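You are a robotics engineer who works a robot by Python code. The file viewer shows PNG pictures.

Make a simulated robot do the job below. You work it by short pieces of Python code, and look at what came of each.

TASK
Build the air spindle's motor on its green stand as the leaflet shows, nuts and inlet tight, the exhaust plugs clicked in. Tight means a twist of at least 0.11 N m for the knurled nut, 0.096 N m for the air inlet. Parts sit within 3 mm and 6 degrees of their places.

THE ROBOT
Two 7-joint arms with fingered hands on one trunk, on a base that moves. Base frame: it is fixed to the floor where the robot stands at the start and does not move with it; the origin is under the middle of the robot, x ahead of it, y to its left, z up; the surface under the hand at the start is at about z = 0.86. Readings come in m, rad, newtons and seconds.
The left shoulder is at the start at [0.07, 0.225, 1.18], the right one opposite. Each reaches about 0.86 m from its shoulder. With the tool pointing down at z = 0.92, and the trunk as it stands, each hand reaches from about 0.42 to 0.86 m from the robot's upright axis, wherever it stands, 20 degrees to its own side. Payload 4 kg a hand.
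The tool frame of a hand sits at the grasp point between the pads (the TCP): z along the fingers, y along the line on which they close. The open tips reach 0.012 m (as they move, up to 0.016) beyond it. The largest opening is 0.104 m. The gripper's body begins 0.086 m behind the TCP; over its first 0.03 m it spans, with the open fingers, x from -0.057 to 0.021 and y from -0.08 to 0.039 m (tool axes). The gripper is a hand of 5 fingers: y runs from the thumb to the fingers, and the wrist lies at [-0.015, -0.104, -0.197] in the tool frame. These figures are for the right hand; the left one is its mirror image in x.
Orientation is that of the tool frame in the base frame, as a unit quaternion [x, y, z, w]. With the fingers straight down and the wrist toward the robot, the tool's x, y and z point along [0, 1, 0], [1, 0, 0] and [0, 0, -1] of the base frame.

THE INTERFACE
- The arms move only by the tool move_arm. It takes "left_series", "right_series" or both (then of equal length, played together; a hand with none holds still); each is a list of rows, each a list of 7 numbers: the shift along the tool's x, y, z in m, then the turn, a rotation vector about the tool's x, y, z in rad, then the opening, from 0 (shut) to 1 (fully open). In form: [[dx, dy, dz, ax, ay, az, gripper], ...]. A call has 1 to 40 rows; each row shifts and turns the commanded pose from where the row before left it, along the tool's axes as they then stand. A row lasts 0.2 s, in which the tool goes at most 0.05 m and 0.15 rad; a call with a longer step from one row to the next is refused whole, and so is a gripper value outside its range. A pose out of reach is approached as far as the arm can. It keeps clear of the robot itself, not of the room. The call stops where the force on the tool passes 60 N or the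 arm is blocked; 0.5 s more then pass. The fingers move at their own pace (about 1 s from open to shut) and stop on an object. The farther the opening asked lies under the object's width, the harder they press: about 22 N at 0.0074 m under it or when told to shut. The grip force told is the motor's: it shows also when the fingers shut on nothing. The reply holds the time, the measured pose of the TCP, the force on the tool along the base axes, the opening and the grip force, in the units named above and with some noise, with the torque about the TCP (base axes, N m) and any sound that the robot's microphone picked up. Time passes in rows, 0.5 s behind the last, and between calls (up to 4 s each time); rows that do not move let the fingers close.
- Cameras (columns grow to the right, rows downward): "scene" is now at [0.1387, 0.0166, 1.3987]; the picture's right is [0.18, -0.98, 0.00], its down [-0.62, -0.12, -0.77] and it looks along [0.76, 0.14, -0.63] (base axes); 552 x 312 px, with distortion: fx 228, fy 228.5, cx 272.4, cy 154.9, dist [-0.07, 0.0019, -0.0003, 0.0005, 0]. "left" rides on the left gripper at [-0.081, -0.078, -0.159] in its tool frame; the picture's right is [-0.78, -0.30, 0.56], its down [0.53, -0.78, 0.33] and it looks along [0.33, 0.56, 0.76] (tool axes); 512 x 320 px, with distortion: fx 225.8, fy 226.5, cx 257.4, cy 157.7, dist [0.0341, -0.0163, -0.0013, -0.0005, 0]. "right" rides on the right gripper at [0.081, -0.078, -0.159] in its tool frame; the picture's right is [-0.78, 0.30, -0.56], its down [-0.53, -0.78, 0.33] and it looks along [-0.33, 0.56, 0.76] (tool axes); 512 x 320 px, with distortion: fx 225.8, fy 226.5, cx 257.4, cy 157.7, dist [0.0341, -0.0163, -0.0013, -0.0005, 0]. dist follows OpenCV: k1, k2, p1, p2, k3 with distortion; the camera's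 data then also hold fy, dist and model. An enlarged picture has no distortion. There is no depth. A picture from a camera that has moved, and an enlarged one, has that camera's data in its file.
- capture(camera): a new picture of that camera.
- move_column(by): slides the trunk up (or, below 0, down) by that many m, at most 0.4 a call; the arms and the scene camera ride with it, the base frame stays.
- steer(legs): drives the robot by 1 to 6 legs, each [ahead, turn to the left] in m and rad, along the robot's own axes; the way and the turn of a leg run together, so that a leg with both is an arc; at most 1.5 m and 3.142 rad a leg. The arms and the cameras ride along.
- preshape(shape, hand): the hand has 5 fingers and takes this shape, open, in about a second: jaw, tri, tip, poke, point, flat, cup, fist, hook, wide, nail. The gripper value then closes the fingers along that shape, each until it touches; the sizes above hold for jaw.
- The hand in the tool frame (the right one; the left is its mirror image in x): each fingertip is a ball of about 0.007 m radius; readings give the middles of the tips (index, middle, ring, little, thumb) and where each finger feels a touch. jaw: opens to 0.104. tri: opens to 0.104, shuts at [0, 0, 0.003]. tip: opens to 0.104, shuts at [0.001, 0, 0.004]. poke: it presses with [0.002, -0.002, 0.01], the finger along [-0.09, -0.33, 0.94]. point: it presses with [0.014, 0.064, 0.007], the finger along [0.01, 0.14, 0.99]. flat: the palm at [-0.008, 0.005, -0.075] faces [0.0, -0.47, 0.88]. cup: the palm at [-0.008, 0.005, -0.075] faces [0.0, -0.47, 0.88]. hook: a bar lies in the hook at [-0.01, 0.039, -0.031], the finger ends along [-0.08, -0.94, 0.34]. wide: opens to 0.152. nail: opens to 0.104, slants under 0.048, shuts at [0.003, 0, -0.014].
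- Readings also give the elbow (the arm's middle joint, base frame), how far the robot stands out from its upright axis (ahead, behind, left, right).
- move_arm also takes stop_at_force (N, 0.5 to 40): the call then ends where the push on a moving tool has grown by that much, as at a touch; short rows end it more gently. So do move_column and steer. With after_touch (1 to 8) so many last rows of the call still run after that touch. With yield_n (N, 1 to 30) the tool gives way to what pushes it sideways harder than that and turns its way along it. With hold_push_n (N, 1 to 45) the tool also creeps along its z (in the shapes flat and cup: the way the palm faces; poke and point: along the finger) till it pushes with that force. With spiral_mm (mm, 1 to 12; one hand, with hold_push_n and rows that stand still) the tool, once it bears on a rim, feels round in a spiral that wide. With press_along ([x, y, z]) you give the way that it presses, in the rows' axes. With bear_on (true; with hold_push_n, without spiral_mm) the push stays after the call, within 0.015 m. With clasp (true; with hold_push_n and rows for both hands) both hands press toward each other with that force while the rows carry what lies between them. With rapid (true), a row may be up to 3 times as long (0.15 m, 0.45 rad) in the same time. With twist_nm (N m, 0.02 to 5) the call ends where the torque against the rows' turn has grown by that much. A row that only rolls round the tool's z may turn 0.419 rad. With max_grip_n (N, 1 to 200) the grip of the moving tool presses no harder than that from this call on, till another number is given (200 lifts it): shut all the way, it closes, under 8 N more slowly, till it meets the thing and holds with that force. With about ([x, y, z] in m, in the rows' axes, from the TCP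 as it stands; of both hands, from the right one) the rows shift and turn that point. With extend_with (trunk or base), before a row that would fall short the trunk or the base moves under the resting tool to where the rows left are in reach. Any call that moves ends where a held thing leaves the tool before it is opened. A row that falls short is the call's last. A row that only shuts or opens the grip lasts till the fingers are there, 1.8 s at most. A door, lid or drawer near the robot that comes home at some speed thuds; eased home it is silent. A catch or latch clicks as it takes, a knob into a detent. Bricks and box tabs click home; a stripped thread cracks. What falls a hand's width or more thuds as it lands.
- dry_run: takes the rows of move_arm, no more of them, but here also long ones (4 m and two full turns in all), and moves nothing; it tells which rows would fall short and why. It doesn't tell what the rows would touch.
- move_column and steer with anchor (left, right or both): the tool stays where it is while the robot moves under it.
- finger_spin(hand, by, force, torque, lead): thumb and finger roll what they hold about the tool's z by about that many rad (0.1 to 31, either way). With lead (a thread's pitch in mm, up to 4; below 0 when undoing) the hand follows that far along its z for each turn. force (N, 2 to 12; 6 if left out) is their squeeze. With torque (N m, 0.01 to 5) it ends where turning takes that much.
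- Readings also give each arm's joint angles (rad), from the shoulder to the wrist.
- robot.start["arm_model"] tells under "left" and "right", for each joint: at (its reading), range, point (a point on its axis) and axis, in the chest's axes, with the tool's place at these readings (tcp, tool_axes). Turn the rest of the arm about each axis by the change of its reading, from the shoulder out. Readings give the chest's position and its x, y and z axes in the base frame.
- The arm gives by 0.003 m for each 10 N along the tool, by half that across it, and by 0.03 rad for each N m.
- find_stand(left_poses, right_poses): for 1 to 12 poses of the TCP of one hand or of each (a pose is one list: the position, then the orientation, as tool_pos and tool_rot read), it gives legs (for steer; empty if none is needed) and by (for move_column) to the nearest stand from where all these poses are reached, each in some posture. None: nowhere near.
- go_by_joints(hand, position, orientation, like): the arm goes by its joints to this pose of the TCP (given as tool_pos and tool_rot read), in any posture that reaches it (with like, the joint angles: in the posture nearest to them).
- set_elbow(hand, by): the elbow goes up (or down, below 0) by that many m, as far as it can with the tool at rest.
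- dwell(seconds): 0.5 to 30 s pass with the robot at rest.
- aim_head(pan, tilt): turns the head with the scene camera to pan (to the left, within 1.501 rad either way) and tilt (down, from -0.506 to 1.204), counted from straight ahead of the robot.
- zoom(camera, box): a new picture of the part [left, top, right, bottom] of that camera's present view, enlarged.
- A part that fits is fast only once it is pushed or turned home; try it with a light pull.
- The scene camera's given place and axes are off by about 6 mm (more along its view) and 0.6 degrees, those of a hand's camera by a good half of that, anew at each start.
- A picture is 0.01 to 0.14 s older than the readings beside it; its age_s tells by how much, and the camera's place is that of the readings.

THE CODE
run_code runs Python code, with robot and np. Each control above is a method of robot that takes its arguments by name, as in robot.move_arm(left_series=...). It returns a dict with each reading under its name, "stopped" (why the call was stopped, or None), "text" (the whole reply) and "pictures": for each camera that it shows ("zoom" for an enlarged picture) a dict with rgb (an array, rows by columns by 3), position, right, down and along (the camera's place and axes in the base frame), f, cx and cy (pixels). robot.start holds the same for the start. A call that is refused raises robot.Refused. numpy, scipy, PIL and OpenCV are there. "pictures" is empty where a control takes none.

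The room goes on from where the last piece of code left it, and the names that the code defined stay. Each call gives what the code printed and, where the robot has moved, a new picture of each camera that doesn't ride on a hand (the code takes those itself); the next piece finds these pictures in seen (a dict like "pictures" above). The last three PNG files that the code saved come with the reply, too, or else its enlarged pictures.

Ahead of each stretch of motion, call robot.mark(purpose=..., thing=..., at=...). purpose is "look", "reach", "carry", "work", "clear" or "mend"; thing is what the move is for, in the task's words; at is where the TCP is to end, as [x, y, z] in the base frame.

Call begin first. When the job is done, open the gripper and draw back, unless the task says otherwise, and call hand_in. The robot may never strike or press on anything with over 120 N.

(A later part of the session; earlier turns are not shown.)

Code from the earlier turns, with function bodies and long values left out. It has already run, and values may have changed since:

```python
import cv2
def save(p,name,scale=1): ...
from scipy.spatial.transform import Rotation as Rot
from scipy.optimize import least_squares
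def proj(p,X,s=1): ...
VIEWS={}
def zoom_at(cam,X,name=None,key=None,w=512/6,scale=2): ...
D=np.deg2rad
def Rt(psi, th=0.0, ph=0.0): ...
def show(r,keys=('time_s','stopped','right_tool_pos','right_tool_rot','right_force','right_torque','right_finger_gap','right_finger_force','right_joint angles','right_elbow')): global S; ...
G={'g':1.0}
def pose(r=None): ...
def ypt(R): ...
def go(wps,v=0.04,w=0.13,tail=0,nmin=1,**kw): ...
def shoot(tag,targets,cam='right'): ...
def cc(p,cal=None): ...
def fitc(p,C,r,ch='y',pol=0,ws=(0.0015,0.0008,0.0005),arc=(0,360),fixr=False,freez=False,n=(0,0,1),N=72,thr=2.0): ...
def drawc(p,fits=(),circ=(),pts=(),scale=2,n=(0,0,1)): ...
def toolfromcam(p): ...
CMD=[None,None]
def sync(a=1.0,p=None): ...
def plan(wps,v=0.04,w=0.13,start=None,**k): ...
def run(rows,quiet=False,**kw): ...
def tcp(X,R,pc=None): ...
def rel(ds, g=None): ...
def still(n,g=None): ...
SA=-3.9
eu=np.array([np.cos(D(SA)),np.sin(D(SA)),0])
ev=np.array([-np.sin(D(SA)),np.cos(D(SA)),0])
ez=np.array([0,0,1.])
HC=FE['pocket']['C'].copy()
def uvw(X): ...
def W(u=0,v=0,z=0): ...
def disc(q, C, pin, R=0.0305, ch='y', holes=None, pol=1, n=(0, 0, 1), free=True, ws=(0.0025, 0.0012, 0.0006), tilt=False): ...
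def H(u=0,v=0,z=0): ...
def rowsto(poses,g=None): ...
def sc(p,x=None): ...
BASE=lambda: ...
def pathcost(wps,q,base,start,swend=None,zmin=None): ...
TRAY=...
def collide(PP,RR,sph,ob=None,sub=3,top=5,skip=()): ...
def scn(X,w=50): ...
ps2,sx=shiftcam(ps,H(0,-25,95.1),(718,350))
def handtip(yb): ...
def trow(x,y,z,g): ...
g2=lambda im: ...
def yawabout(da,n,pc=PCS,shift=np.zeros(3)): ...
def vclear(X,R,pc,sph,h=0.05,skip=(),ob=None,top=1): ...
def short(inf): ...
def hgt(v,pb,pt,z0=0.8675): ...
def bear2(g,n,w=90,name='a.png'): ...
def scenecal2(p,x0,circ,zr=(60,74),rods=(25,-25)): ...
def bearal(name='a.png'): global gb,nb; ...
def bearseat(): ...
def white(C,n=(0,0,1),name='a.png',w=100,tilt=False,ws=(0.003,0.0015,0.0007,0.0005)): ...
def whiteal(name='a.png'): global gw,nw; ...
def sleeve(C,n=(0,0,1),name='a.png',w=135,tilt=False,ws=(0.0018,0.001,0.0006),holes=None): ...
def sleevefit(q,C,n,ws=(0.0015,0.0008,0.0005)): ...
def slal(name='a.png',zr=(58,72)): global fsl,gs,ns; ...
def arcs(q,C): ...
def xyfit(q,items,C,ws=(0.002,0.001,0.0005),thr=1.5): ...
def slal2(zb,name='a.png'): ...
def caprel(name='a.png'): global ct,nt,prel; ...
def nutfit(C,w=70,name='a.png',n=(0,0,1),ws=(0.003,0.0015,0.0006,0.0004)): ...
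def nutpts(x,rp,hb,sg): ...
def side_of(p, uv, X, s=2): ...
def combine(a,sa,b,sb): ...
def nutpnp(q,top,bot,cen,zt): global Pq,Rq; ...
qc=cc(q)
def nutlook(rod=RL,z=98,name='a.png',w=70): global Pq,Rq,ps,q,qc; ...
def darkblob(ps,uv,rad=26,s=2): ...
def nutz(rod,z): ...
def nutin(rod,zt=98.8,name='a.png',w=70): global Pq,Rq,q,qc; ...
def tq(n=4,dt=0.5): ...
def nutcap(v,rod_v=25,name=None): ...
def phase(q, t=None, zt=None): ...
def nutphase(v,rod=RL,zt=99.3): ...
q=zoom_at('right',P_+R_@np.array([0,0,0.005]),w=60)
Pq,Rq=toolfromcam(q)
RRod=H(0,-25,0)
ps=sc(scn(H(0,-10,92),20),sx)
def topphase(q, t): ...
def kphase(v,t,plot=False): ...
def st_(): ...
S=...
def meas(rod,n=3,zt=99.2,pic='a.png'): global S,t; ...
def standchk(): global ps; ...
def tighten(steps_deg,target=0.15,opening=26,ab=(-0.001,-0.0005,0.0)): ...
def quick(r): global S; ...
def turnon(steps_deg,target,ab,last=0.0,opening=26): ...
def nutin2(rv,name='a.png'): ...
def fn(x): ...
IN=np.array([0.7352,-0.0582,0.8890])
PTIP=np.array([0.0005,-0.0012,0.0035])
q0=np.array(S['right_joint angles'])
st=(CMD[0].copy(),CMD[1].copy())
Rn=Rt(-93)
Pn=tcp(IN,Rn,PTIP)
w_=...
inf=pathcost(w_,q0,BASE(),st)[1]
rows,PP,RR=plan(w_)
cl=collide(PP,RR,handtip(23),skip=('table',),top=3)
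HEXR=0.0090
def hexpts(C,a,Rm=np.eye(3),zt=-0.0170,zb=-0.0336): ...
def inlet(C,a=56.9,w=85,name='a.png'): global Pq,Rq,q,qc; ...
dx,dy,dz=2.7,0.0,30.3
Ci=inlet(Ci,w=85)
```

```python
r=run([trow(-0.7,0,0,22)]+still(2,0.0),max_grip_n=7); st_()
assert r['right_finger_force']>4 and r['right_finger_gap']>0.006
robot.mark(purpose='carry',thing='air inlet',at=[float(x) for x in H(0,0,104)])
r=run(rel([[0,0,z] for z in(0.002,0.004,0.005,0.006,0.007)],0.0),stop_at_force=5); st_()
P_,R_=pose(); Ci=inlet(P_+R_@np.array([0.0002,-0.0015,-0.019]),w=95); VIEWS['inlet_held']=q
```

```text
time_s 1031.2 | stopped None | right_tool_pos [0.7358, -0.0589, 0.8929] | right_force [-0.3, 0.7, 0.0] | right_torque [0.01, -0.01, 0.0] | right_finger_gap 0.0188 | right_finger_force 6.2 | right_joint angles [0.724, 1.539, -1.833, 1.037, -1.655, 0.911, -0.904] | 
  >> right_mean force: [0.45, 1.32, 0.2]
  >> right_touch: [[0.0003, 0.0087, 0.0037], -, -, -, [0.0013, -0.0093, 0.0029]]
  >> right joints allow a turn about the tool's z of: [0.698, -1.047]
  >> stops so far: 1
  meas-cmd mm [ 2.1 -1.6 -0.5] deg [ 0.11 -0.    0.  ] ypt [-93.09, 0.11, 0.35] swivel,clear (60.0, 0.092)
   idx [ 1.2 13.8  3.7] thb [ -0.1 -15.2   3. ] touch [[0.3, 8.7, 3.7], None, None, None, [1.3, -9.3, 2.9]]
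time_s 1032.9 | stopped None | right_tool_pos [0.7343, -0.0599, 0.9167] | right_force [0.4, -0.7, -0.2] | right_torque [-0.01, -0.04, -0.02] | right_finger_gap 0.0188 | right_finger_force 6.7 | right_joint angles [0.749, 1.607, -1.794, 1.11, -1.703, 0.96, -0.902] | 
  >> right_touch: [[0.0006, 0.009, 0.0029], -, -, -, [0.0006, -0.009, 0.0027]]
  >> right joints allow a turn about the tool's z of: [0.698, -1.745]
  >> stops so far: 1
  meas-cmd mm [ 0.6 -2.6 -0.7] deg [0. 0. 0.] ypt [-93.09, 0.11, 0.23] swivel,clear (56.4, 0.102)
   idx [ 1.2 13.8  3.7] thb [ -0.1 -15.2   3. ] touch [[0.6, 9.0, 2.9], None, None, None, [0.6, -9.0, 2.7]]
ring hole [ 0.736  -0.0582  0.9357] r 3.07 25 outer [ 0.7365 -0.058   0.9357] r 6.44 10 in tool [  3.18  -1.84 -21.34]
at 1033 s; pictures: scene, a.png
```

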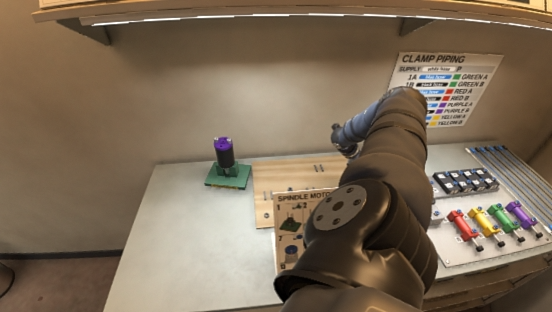

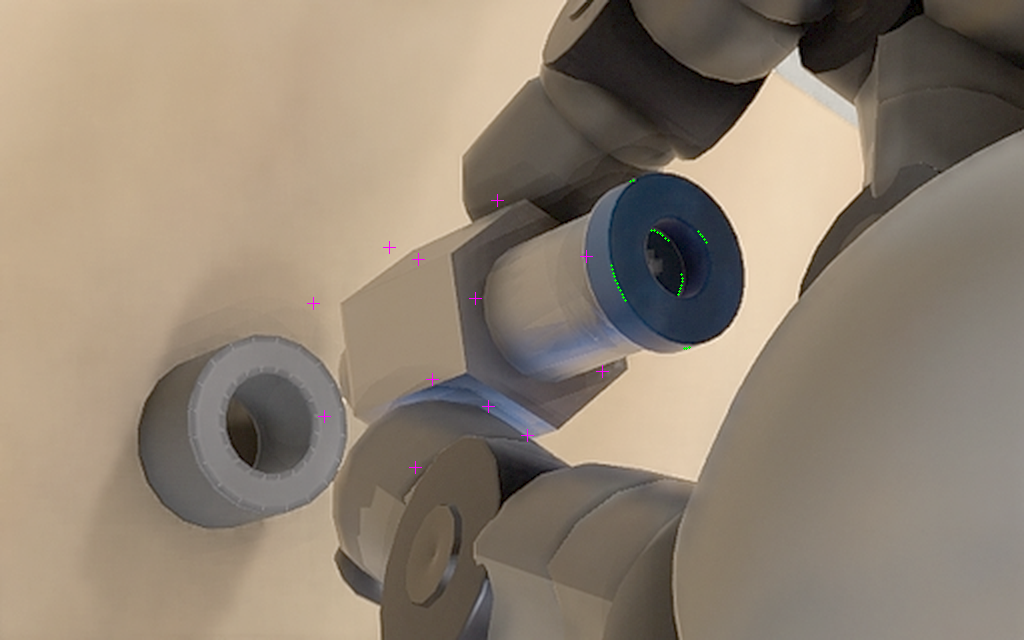

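```python
def inpnp(v,top,bot,cen,x0,zp=None):
    Pv,Rv=toolfromcam(v); vc=cc(v)
    def geo(x):
        Rm=Rv@Rot.from_rotvec([x[3],x[4],0]).as_matrix()@np.diag([1,-1,-1.]); C=Pv+Rv@(x[:3]*1e-3); T,B=hexpts(C,x[5],Rm,zb=-0.0333); return C,T,B,Rm[:,2]
    def fn(x):
        C,T,B,n=geo(x); o=[proj(vc,C,2)-cen]
        for pts,us in((T,top),(B,bot)):
            uv=proj(vc,pts,2)
            for u in us: d=uv-u; o.append(d[np.argmin((d**2).sum(1))])
        if zp is not None: o.append([(x[2]-zp)*3])
        return np.concatenate(o)
    s=least_squares(fn,x0,loss='soft_l1',f_scale=2); x=s.x; C,T,B,n=geo(x); print('inlet top in tool',x[:3].round(2),'tilt deg',np.rad2deg(x[3:5]).round(2),'hex',round(x[5],1),'rms %.2f'%np.sqrt(np.mean(s.fun**2))); return x,Rv.T@(C-Pv),Rv.T@n
for zp in(None,-19):
    xi,IT,INn=inpnp(q,[(527,200),(453,252),(467,372),(558,428),(626,362)],[(342,302),(354,414)],(677,258),[0.2,-1,-19,0,0,0],zp)
print(IT*1e3,INn,(IT-INn*0.0225)*1e3,(IT-INn*0.043)*1e3)
```

```text
inlet top in tool [ -0.59   1.67 -19.34] tilt deg [2.57 1.26] hex -0.7 rms 1.52
inlet top in tool [ -0.75   1.81 -19.07] tilt deg [2.62 1.34] hex -0.7 rms 1.47
[ -0.7472   1.8143 -19.0723] [-0.0233  0.0458 -0.9987] [-0.2232  0.784   3.398 ] [ 0.2543 -0.1547 23.8709]
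at 1033 s; pictures: none, as the robot has not moved
```

```python
ITIP=IT-INn*0.043; TRAY['inlet']=(0.7356,-0.0576,0.008,0.878)
RI=Rt(-30); PI=tcp(H(-1.0,0.8,94),RI,ITIP)
IS=np.array([[0,0,0.008,0.009],[0,0,0.020,0.005]])
w_=[(CMD[0]+[0.003,0.02,0.05],CMD[1],0),(np.array([0.785,0.13,1.05]),Rt(-66),0),(PI+[-0.015,-0.12,0.024],Rt(-38),0),(PI+[0,-0.02,0.018],RI,0),(PI+ez*0.012,RI,0),(PI,RI,0)]
inf=pathcost(w_,np.array(S['right_joint angles']),BASE(),(CMD[0].copy(),CMD[1].copy()))[1]; print(short(inf))
rows,PP,RR=plan(w_,0.034,0.12); cl=collide(PP,RR,np.vstack([IS,handtip(14)]),top=3,skip=('table',)); print(cl)
assert inf['mg']>0.05 and cl[0][1]>3
r=go(w_,v=0.034,w=0.12,tail=1); st_()
def inlook(z=100,w=95):
    global q,ps,qc,Pq,Rq
    q=zoom_at('right',H(0,0,z+8),w=w); ps=sc(scn(H(0,0,z+5),20),sx); Pq,Rq=toolfromcam(q); qc=cc(q)
    T,B=hexpts(Pq+Rq@IT,xi[5],Rq@Rot.from_rotvec([xi[3],xi[4],0]).as_matrix()@np.diag([1,-1,-1.]),zb=-0.0333)
    print('model tip',(uvw(Pq+Rq@ITIP-HC)*1e3).round(2))
    save({'rgb':g2(drawc(q,pts=list(T)+list(B)+[Pq+Rq@IT]))},'a.png'); save({'rgb':g2(ps['rgb'])},'b.png',2)
inlook()
```

```text
{'n': 16.0, 'mg': 0.41, 'elb': -0.036, 'clr': 0.112, 'err': 0.0, 'wall': 0.059, 'sw': -9.0, 'q': array([ 1.19,  1.02, -1.19,  1.24, -2.42,  1.56, -1.55])}
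[('boss', np.float64(5.9), 19, [0.0, 0.0, 20.0]), ('housing', np.float64(9.9), 19, [0.0, 0.0, 20.0]), ('nutR', np.float64(10.6), 18, [0.0, 0.0, 20.0])]
time_s 1037.4 | stopped None | right_tool_pos [0.8516, 0.4405, 1.081] | right_force [0.5, -0.1, -0.8] | right_torque [-0.01, -0.02, -0.02] | right_finger_gap 0.0188 | right_finger_force 7.4 | right_joint angles [1.199, 1.025, -1.211, 1.232, -2.412, 1.55, -1.553] | 
  >> right_touch: [[-0.0002, 0.0085, 0.0026], -, -, -, [0.0018, -0.0089, 0.003]]
  >> right joints allow a turn about the tool's z of: [0.873, -1.222]
  >> stops so far: 1
  meas-cmd mm [ 1.8 -4.3 -0.9] deg [-0.04 -0.16  0.  ] ypt [-30.0, 0.04, -0.16] swivel,clear (-7.9, 0.113)
   idx [ 1.2 13.8  3.7] thb [ -0.1 -15.2   3. ] touch [[-0.2, 8.5, 2.6], None, None, None, [1.8, -8.9, 3.0]]
model tip [ 0.46 -2.86 92.53]
at 1037 s; pictures: scene, a.png, b.png
```

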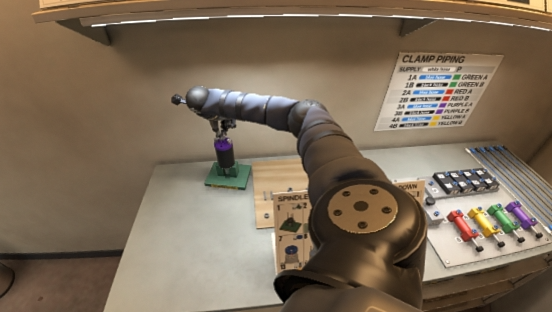

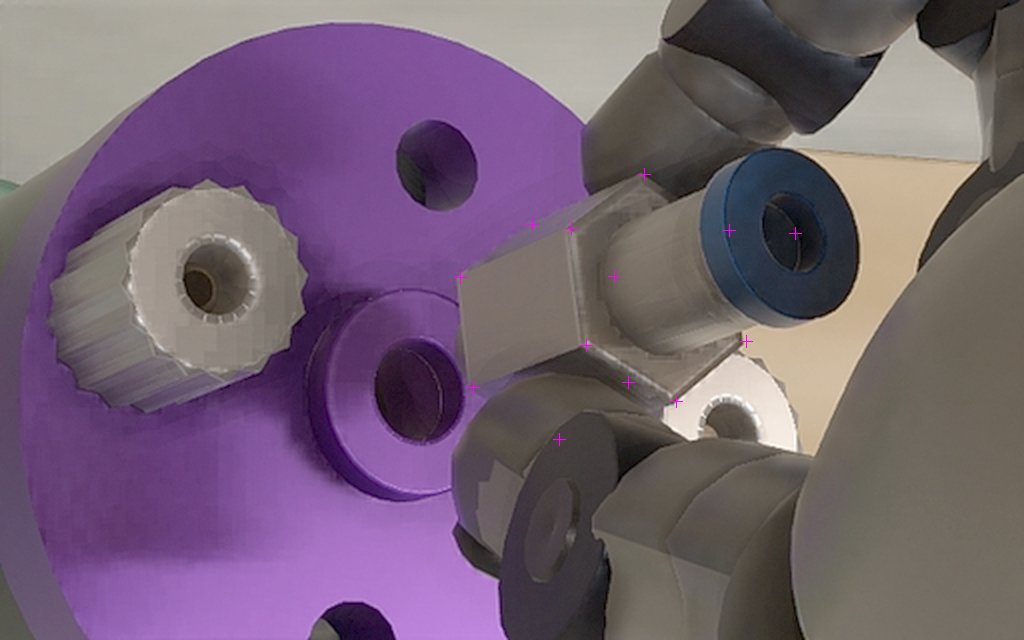

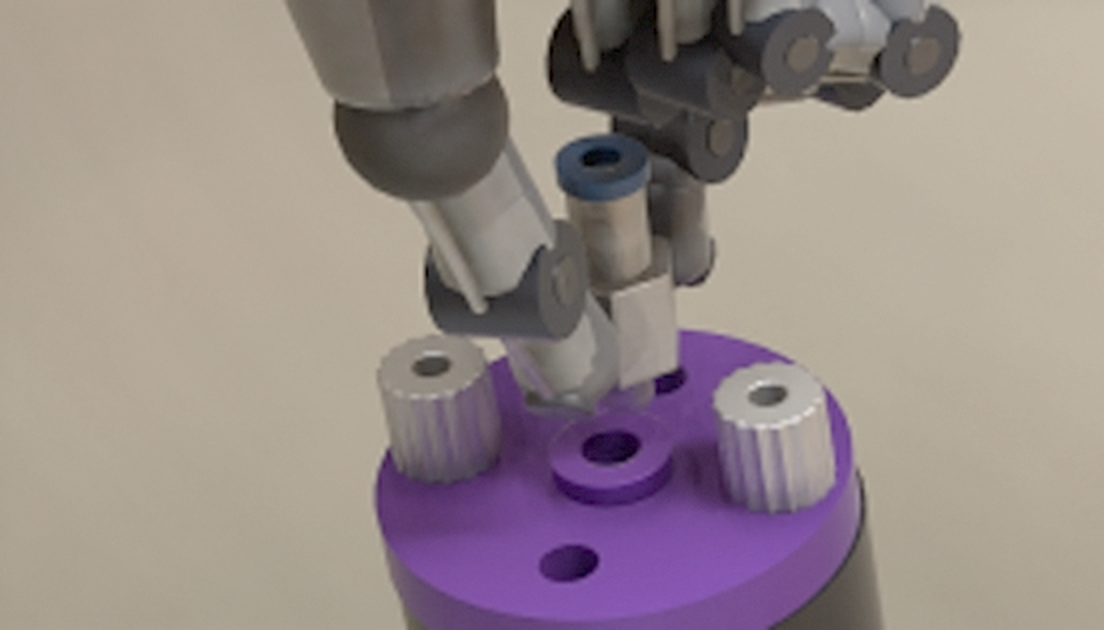

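```python
CAPH=[(0.022,0,0.0043,0,'y',1),(0.022,180,0.0043,0,'y',1),(0,0,0.0345,0,'y',0),(0,0,0.00465,0.004,'y',1),(0,0,0.0087,0.004,'y',0)]
def capfit(v):
    best=None
    for du,dv in((-1.5,1),(-0.5,0),(-2.5,0.5),(-1,2),(0.5,1),(0.5,-1),(-1,-1)):
        fk=disc(v,H(du,dv,83),SA,holes=CAPH,ws=(0.0015,0.0008,0.0004),free=True)
        if best is None or sum(fk['cnt'])>sum(best['cnt']): best=fk
    print('cap',(uvw(best['C']-HC)*1e3).round(2),round(best['pin'],1),best['cnt']); return best
xi,IT,INn=inpnp(q,[(641,175),(570,230),(584,346),(672,403),(742,339)],[(458,278),(469,391)],(793,233),xi,-19); ITIP=IT-INn*0.043
fk=capfit(q); o=uvw(Pq+Rq@ITIP-fk['C'])*1e3; print('hand: tip - cap centre',o.round(2),'axis',uvw(Rq@INn).round(3))
a_=side_of(ps,darkblob(ps,(601,157),24),HC); b_=side_of(ps,darkblob(ps,(611,448),40),HC); print('scene ring',a_[:2],'hole',b_[:2],'stub',side_of(ps,(654,398),HC)[:2],a_[2],'hand-cam side of ring',(uvw(Pq+Rq@IT-fk['C'])*1e3)[:2]@a_[2])
```

```text
inlet top in tool [ -0.71   1.8  -18.85] tilt deg [2.93 1.51] hex -0.6 rms 1.19
cap [-2.43 -0.18 82.63] -17.7 [48, 18, 41, 22, 25]
hand: tip - cap centre [ 2.69 -2.46  9.68] axis [ 0.041 -0.034  0.999]
scene ring (np.float64(-5.65123044881605), np.float64(136.80054274485508)) hole (np.float64(0.08710682344707785), np.float64(86.77384373660414)) stub (np.float64(-7.179332231326462), np.float64(94.16538341179947)) [-0.3939  0.9192] hand-cam side of ring -5.376427678450309
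at 1037 s; pictures: none, as the robot has not moved
```

```python
r=run(rel([W(-1.5,1.5,-1.8),W(-1.0,1.1,-1.6)],0)+still(1,0),stop_at_force=2.5)
inlook(98); fk=capfit(q); o=uvw(Pq+Rq@ITIP-fk['C'])*1e3; print('hand: tip - cap centre',o.round(2))
uv=darkblob(ps,proj(ps,HC+Pq+Rq@IT-np.r_[fk['C'][:2],fk['C'][2]-0.083],2),24); a_=side_of(ps,uv,HC); print(uv,'scene ring',a_[:2],'hand-cam side of ring',(uvw(Pq+Rq@IT-fk['C'])*1e3)[:2]@a_[2])
```

```text
time_s 1038.3 | stopped None | right_tool_pos [0.8501, 0.4463, 1.0782] | right_force [-0.9, -1.1, 0.2] | right_torque [0.03, 0.04, 0.02] | right_finger_gap 0.0186 | right_finger_force 7.3 | right_joint angles [1.196, 1.014, -1.213, 1.229, -2.416, 1.55, -1.546] | 
  >> right_touch: [[0.0002, 0.0084, 0.0028], -, -, -, [0.0006, -0.0095, 0.0027]]
  >> right joints allow a turn about the tool's z of: [0.873, -1.222]
  >> stops so far: 1
  meas-cmd mm [0.1 2.6 0.6] deg [-0.1  -0.06 -0.16] ypt [-30.15, -0.02, -0.26] swivel,clear (-8.0, 0.112)
model tip [-1.19  1.95 90.27]
cap [-1.09  0.67 83.7 ] -17.6 [48, 26, 40, 8, 12]
hand: tip - cap centre [-0.1   1.28  6.57]
[570.0505 171.6869] scene ring (np.float64(-1.4709508192500882), np.float64(132.92165171103164)) hand-cam side of ring -0.8248848071534765
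at 1038 s; pictures: scene, a.png, b.png
```

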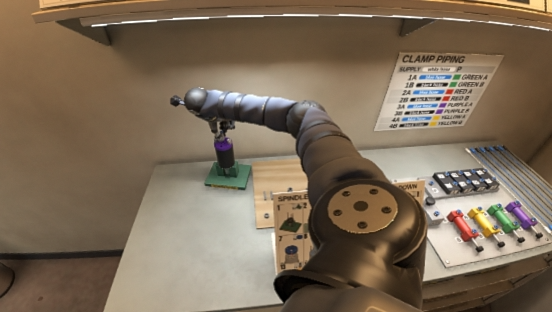

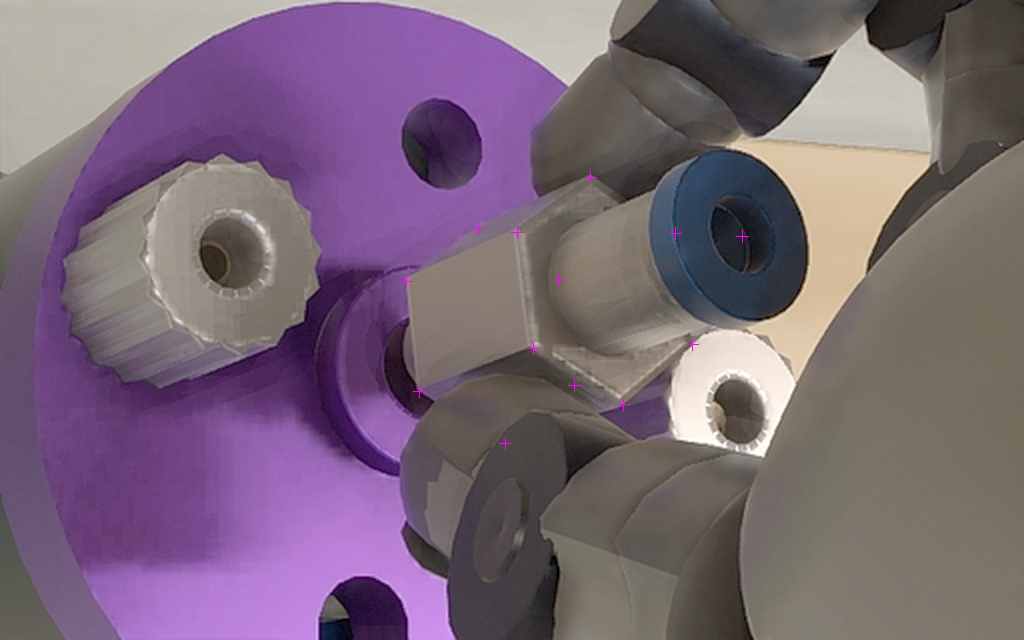

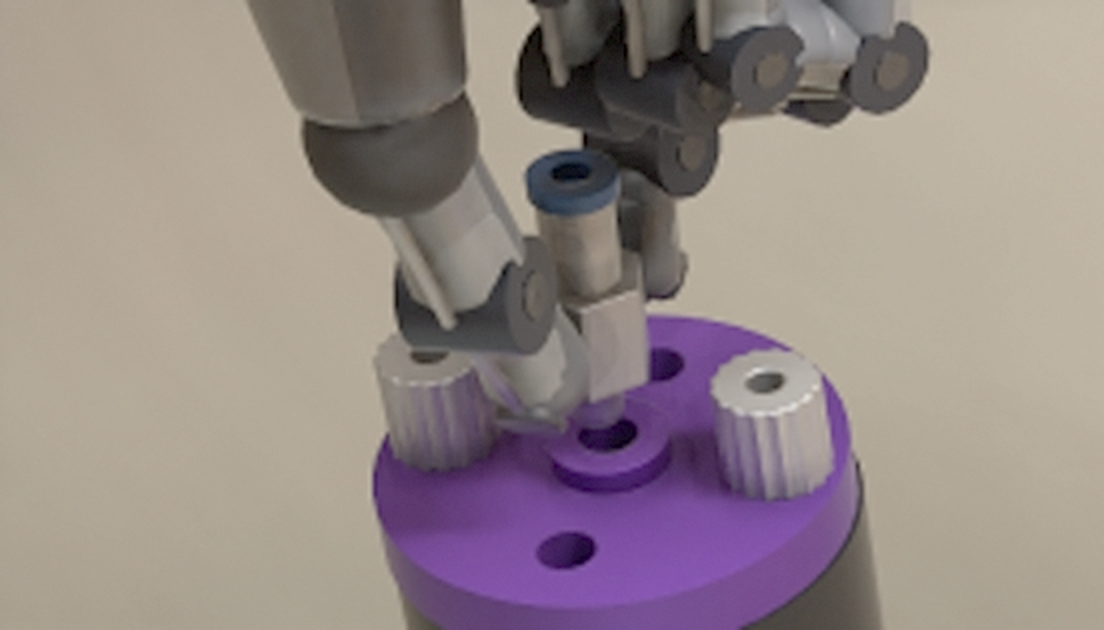

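```python
z0=pose()[0][2]
r=run(rel([W(-0.1,-0.4,-1.3)]+[W(0,0,-z) for z in(1.3,1.3,1.2,1.2,1.0,1.0,0.9,0.8,0.8,0.8)],0),stop_at_force=2.2); st_()
print('sank',(z0-pose()[0][2])*1e3)
inlook(94); fk=capfit(q); o=uvw(Pq+Rq@ITIP-fk['C'])*1e3; print('hand: tip - cap centre',o.round(2))
def ringz(z):
    uv=darkblob(ps,proj(ps,H(0,0,z),2),24); a_=side_of(ps,uv,HC); print('scene ring',uv.round(1),'side %.2f height %.2f'%a_[:2]); return a_[1]
ringz(83+o[2]+43)
```

```text
time_s 1041.0 | stopped stopped in row 11 (right hand): the force on the tool changed by as much as was asked; the commanded pose now lies on the row's line, as far along as the tool got | right_tool_pos [0.85, 0.4452, 1.0694] | right_force [-0.3, 0.4, 1.3] | right_torque [-0.02, 0.03, 0.0] | right_finger_gap 0.0162 | right_finger_force 7.4 | right_joint angles [1.182, 1.012, -1.216, 1.223, -2.416, 1.534, -1.536] | 
  >> right_touch: [[-0.0009, 0.0098, 0.0032], -, -, -, [0.0019, -0.009, 0.0024]]
  >> right joints allow a turn about the tool's z of: [0.873, -1.222]
  >> stops so far: 1
  >> stopped in row 11 (right hand): the force on the tool changed by as much as was asked; the commanded pose now lies on the row's line, as far along as the tool got
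  meas-cmd mm [0.2 1.8 3.4] deg [0. 0. 0.] ypt [-30.0, 0.04, -0.16] swivel,clear (-7.5, 0.109)
   idx [ 1.2 13.8  3.7] thb [  0.9 -15.    3.3] touch [[-0.9, 9.8, 3.2], None, None, None, [1.9, -9.0, 2.4]]
sank 8.800000000000141
model tip [-2.5   1.43 81.34]
cap [-1.64  0.63 83.5 ] -17.6 [48, 11, 34, 3, 9]
hand: tip - cap centre [-0.86  0.8  -2.17]
scene ring [567.1 211.2] side -0.07 height 123.01
at 1041 s; pictures: scene, a.png, b.png
```

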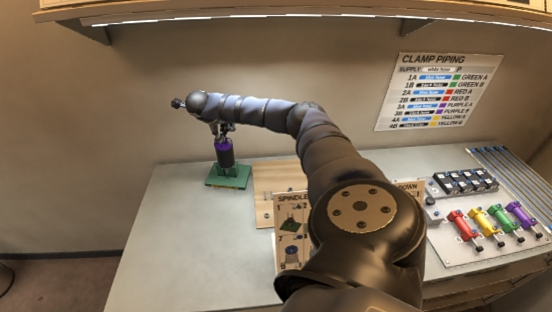

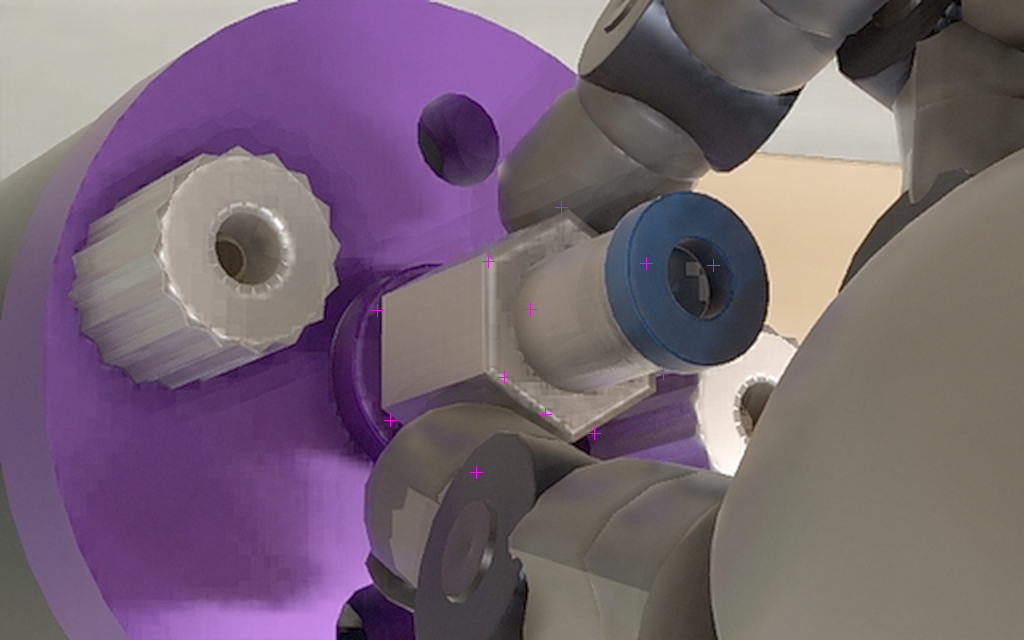

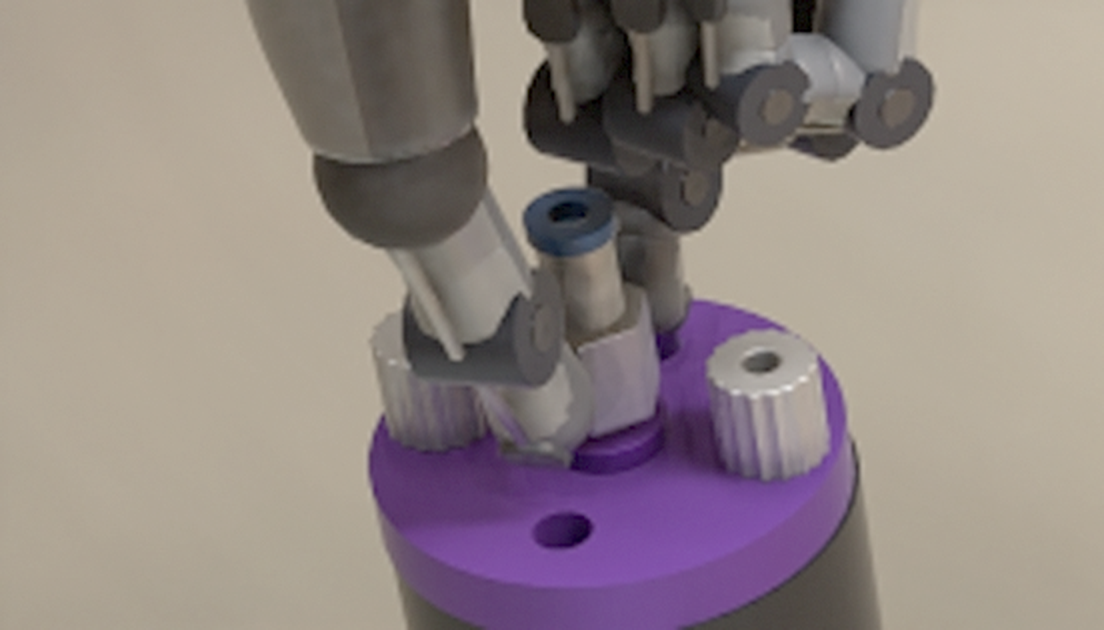

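```python
robot.mark(purpose='work',thing='air inlet',at=[float(x) for x in pose()[0]-ez*0.0028])
r=show(robot.finger_spin(hand='right',by=19.5,force=6,torque=0.045,lead=0.9)); print(ypt(pose()[1])); st_(); sync(1)
inlook(94); ringz(120.5)
```

```text
time_s 1078.9 | stopped the twist at the wrist rose to the torque asked for | right_tool_pos [0.85, 0.4439, 1.0669] | right_tool_rot [0.866, 0.5, 0.0, 0.0] | right_force [-0.6, 1.1, 1.8] | right_torque [-0.01, -0.02, -0.02] | right_finger_gap 0.0254 | right_finger_force 0.1 | right_joint angles [1.178, 1.012, -1.216, 1.222, -2.416, 1.529, -1.536] | right_elbow [0.5806, 0.2266, 1.2874] | 
  >> stops so far: 1
  >> fingers rolled: 14.521
  >> strokes: 19
  >> stopped: the twist at the wrist rose to the torque asked for
(np.float64(-30.0), np.float64(-0.0), np.float64(-0.0))
   idx [-0.5 18.3  3. ] thb [  1.2 -18.6   3.2] touch []
model tip [-2.7   0.64 78.34]
scene ring [570.8 225.6] side -0.12 height 120.27
at 1079 s; pictures: scene, a.png, b.png
```

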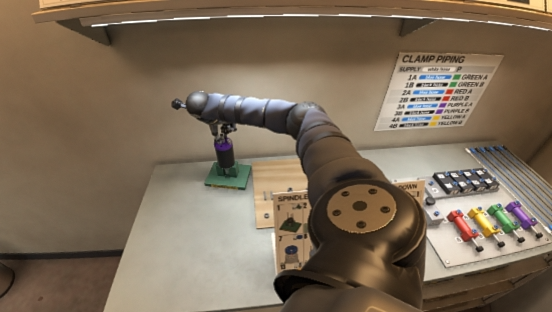

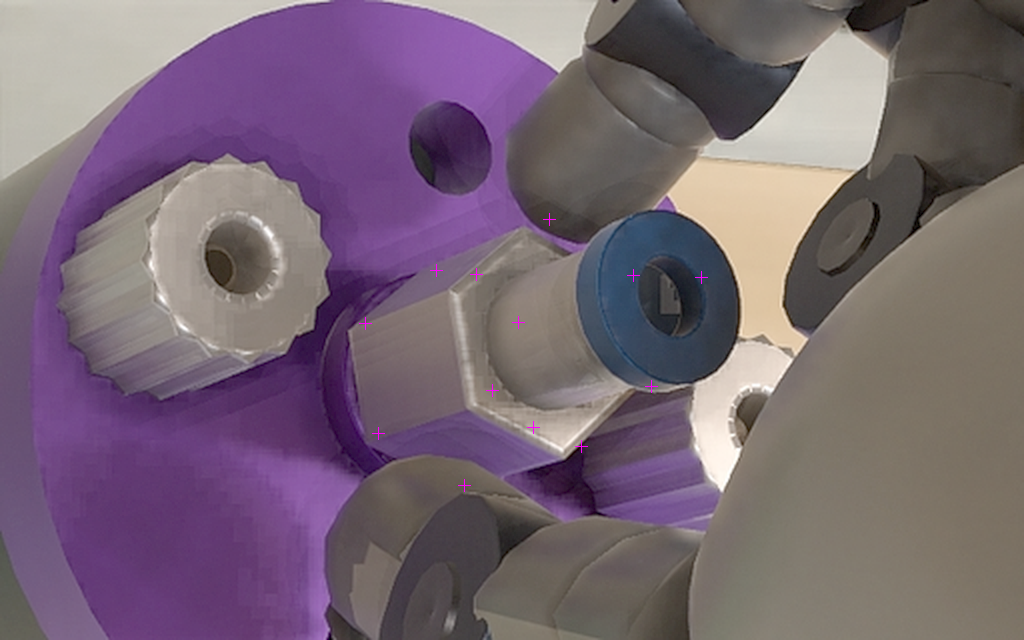

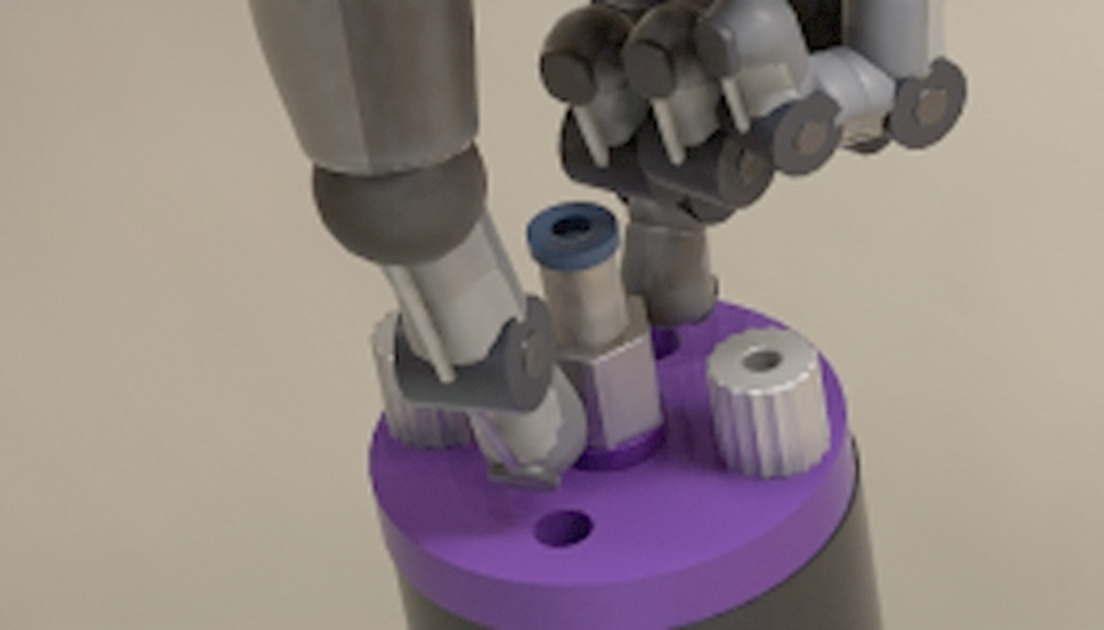

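```python
xi,IT,INn=inpnp(q,[(524,228),(452,288),(468,404),(560,456)],[(348,330),(365,440)],(672,297),[0.2,-1,-18,0,0,-8],None)
fk=capfit(q); cz=Rq.T@(fk['C']+ez*0.0165-Pq)*1e3; print('axis in tool',cz.round(2),'hex world',xi[5],ypt(Rq)[0])
A=np.array([0.0003,-0.001,0.0]); R_=CMD[1]; sh=R_@np.array([0.7*(cz[0]-0.3),0.7*(cz[1]+1.0),3.5])*1e-3
r=run(rowsto(yawabout(38,5,A,shift=sh),0.027)+still(1,0.026),stop_at_force=5); st_()
def axis_in(name='a.png'):
    global q,Pq,Rq,qc
    q=zoom_at('right',H(0,0,95),w=125); Pq,Rq=toolfromcam(q); qc=cc(q); fk=capfit(q)
    f2=fitc(q,fk['C']+ez*0.0375,0.0064,'b',0,ws=(0.0012,0.0007,0.0004),arc=arcs(q,HC)(100,260),fixr=True)
    cz=Rq.T@((fk['C']+f2['C'])/2-ez*0.00225-Pq)*1e3; print('ring-cap',(uvw(f2['C']-fk['C'])*1e3).round(2),f2['n'],'axis at z=99.5 in tool',cz.round(2))
    save({'rgb':g2(drawc(q,[fk,f2]))},name); return cz,f2['C']
cz,Ci=axis_in(); VIEWS['in_t0']=q
```

```text
inlet top in tool [  0.06   0.27 -16.81] tilt deg [0.12 0.56] hex 1.8 rms 0.96
cap [-2.15  0.51 82.29] -17.7 [48, 2, 34, 0, 11]
axis in tool [0.42 0.15 3.62] hex world 1.8071268431174992 -30.02
time_s 1081.2 | stopped None | right_tool_pos [0.8517, 0.4459, 1.0636] | right_force [-0.2, -0.5, -0.1] | right_torque [-0.02, -0.02, 0.02] | right_finger_gap 0.0224 | right_finger_force 0.1 | right_joint angles [1.115, 1.199, -1.218, 1.363, -2.264, 1.089, -2.094] | 
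  >> right joints allow a turn about the tool's z of: [1.571, -0.524]
  >> stops so far: 1
  meas-cmd mm [0.6 1.7 0.2] deg [-0.1   0.24 -0.46] ypt [7.54, -0.06, 0.25] swivel,clear (-2.3, 0.119)
   idx [ 0.  20.1  4.8] thb [  0.1 -21.1   3.2] touch []
cap [-2.38  1.52 83.13] -17.7 [15, 43, 56, 1, 7]
ring-cap [-0.37  0.12 37.5 ] 57 axis at z=99.5 in tool [ 0.17 -0.4  -0.23]
at 1081 s; pictures: scene, a.png
```

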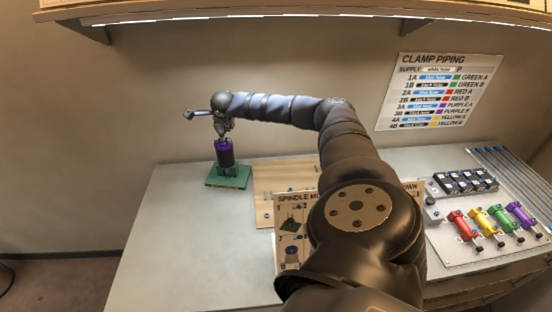

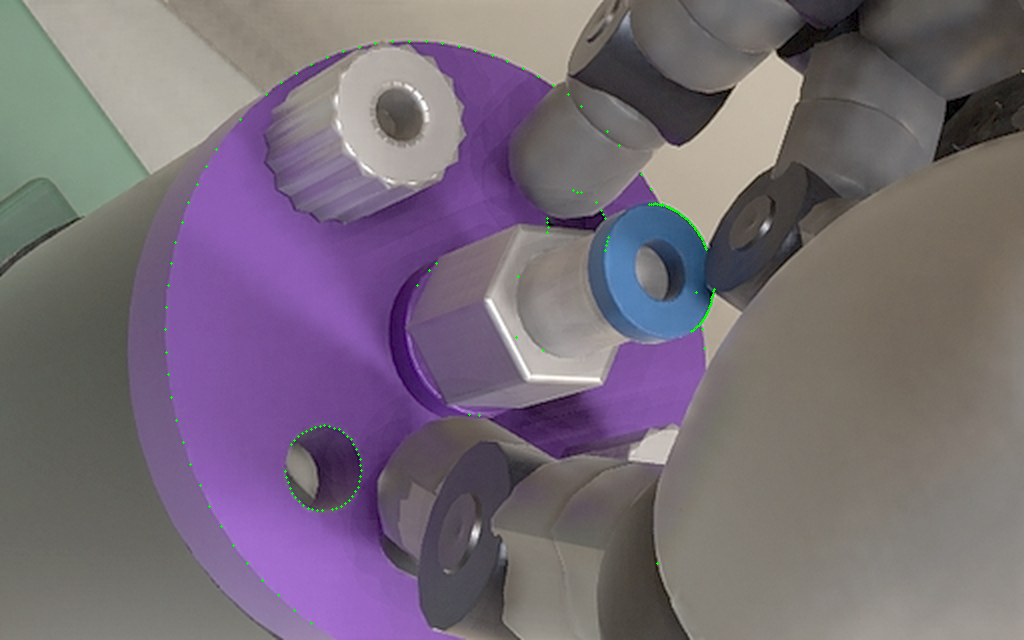

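```python
r=robot.move_arm(right_series=still(2,0.0),max_grip_n=7); ok=quick(r); G['g']=0
assert ok
r=robot.move_arm(right_series=still(2,0.0),max_grip_n=200); ok=quick(r)
snaps=[zoom_at('right',H(0,0,102),w=80)]; tz=[]
for i,a in enumerate((16,12,10,8,7,6)):
    if not ok: break
    n=int(np.ceil(D(a)/0.045))
    r=robot.move_arm(right_series=[[0,0,0,0,0,float(D(a)/n),0.0]]*n,about=[0.0,-0.0004,0.0],twist_nm=0.12); ok=quick(r); tz.append(r['right_torque'][2])
    snaps.append(zoom_at('right',H(0,0,102),w=80))
    if r['stopped'] or (len(tz)>1 and tz[-1]+tz[-2]>0.255) or tz[-1]>0.16: break
if ok:
    for i in range(2): r=robot.dwell(seconds=0.5); quick(r); tz.append(r['right_torque'][2])
r=robot.move_arm(right_series=[trow(0,0,0,27)],max_grip_n=7); G['g']=27/104; quick(r); sync(1)
snaps.append(zoom_at('right',H(0,0,102),w=80)); print(ok,tz)
def rect(v,z,half=0.013,n=300):
    g=np.linspace(-half,half,n); U,V=np.meshgrid(g,g); X=H(-1.5,1,z)+U.reshape(-1,1)*(-ev)+V.reshape(-1,1)*(-eu); uv=proj(cc(v),X).astype(np.float32)
    return cv2.remap(np.asarray(v['rgb']),uv[:,0].reshape(n,n),uv[:,1].reshape(n,n),cv2.INTER_CUBIC)
ims=[rect(v,103.4,n=440) for v in snaps]; ims+=[ims[0]*0]*(-len(ims)%4)
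save({'rgb':g2(np.vstack([np.hstack(ims[i:i+4]) for i in range(0,len(ims),4)]))},'a.png')
```

```text
t 1083.3 tz -0.01 F tool [-0.2  0.  -0. ] grip 7.0 gap 0.0098 psi 7.5 [0.8521 0.4457 1.0632] None []
   idx [ 1.3 10.8  3.9] thb [  0.6 -14.3   3.3] touch [[1.5, 6.8, 4.6], None, None, None, [-0.8, -9.2, 3.0]]
  t 1084.1 tz -0.07 F tool [-1.7 -0.3 -0.2] grip 22.4 gap 0.0068 psi 7.5 [0.852  0.446  1.0633] None []
   idx [0.8 6.7 2.4] thb [  1.3 -10.4   2.2] touch [[2.0, 7.0, 2.9], None, None, None, [1.3, -9.4, 2.1]]
  t 1086.5 tz 0.06 F tool [ 3.2  1.  -1.5] grip 22.3 gap 0.0054 psi -8.0 [0.8513 0.4474 1.0636] None []
   idx [2.5 6.6 2.9] thb [ -3.3 -11.    2.4] touch [[1.0, 5.4, 4.4], None, None, None, [-2.9, -8.9, 1.6]]
  t 1088.0 tz -0.04 F tool [ 2.5  2.  -2.3] grip 22.0 gap 0.0038 psi -19.9 [0.8523 0.4445 1.0646] None []
   idx [3.  6.  4.5] thb [-6.4 -9.1  1.1] touch [[1.8, 5.9, 3.9], None, None, None, [-5.6, -8.5, 1.1]]
  t 1089.5 tz -0.08 F tool [ 4.1  5.8 -1.4] grip 22.1 gap 0.0 psi -30.4 [0.8548 0.4446 1.0632] None []
   idx [3.2 1.9 3.3] thb [-11.2  -3.6  -0.9] touch [[2.7, 2.0, 3.5], None, None, None, [-12.3, -5.6, -1.9]]
  t 1091.8 tz -0.01 F tool [ 0.2  1.2 -0.4] grip 0.0 gap 0.0302 psi -30.9 [0.8545 0.4446 1.0631] None []
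   idx [-0.4 20.9  4.5] thb [  0.7 -22.8   2.6] touch []
False [0.06, -0.04, -0.08]
at 1092 s; pictures: scene, a.png
```

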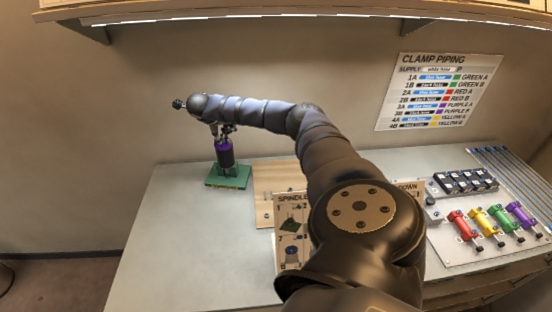

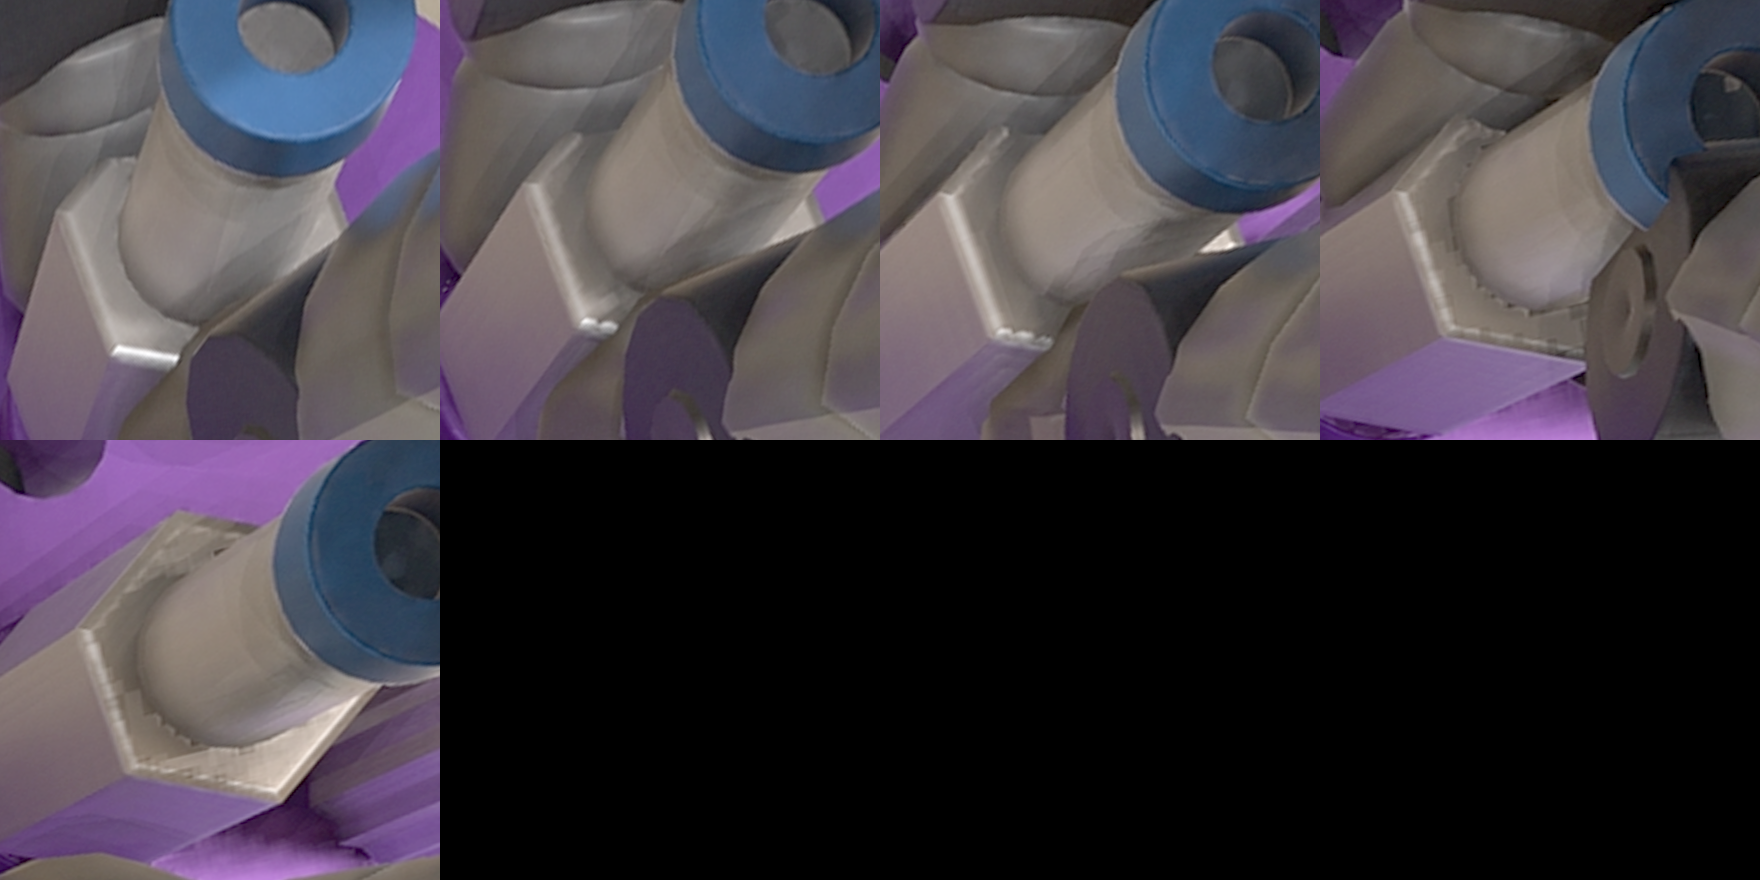

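```python
robot.mark(purpose='mend',thing='air inlet (thumb slid off; regrip more lightly)',at=[float(x) for x in H(0,0,100)])
A=np.array([0.0002,-0.001,0.0])
r=run(rowsto(yawabout(28,4,A),0.029)+still(1,0.026),stop_at_force=5); st_(); sync(1)
cz,Ci=axis_in(); standchk(); nutz(RRod,99)
```

```text
time_s 1093.7 | stopped None | right_tool_pos [0.852, 0.445, 1.062] | right_force [-0.5, -0.4, 0.0] | right_torque [-0.03, 0.0, -0.01] | right_finger_gap 0.0264 | right_finger_force 0.0 | right_joint angles [1.124, 1.155, -1.215, 1.349, -2.332, 1.204, -1.922] | 
  >> right joints allow a turn about the tool's z of: [1.396, -0.698]
  >> stops so far: 1
  meas-cmd mm [-2.7 -0.  -1.1] deg [-0.5   0.48  0.73] ypt [-2.19, -0.08, 0.08] swivel,clear (-3.6, 0.115)
   idx [ 1.8 19.   4.7] thb [ -0.2 -20.1   3.3] touch []
cap [-1.54  0.08 82.39] -17.4 [11, 39, 53, 0, 16]
ring-cap [-0.15 -0.04 37.5 ] 57 axis at z=99.5 in tool [-0.53 -1.03  0.14]
scene: nut top hole [349.6 291.1] side -0.04 height 98.83
plug hole (np.float64(-0.17581314885753457), np.float64(82.61445083321073))
scene: nut top hole [687.4 319.6] side -0.23 height 98.46
at 1094 s; pictures: scene, a.png, b.png
```

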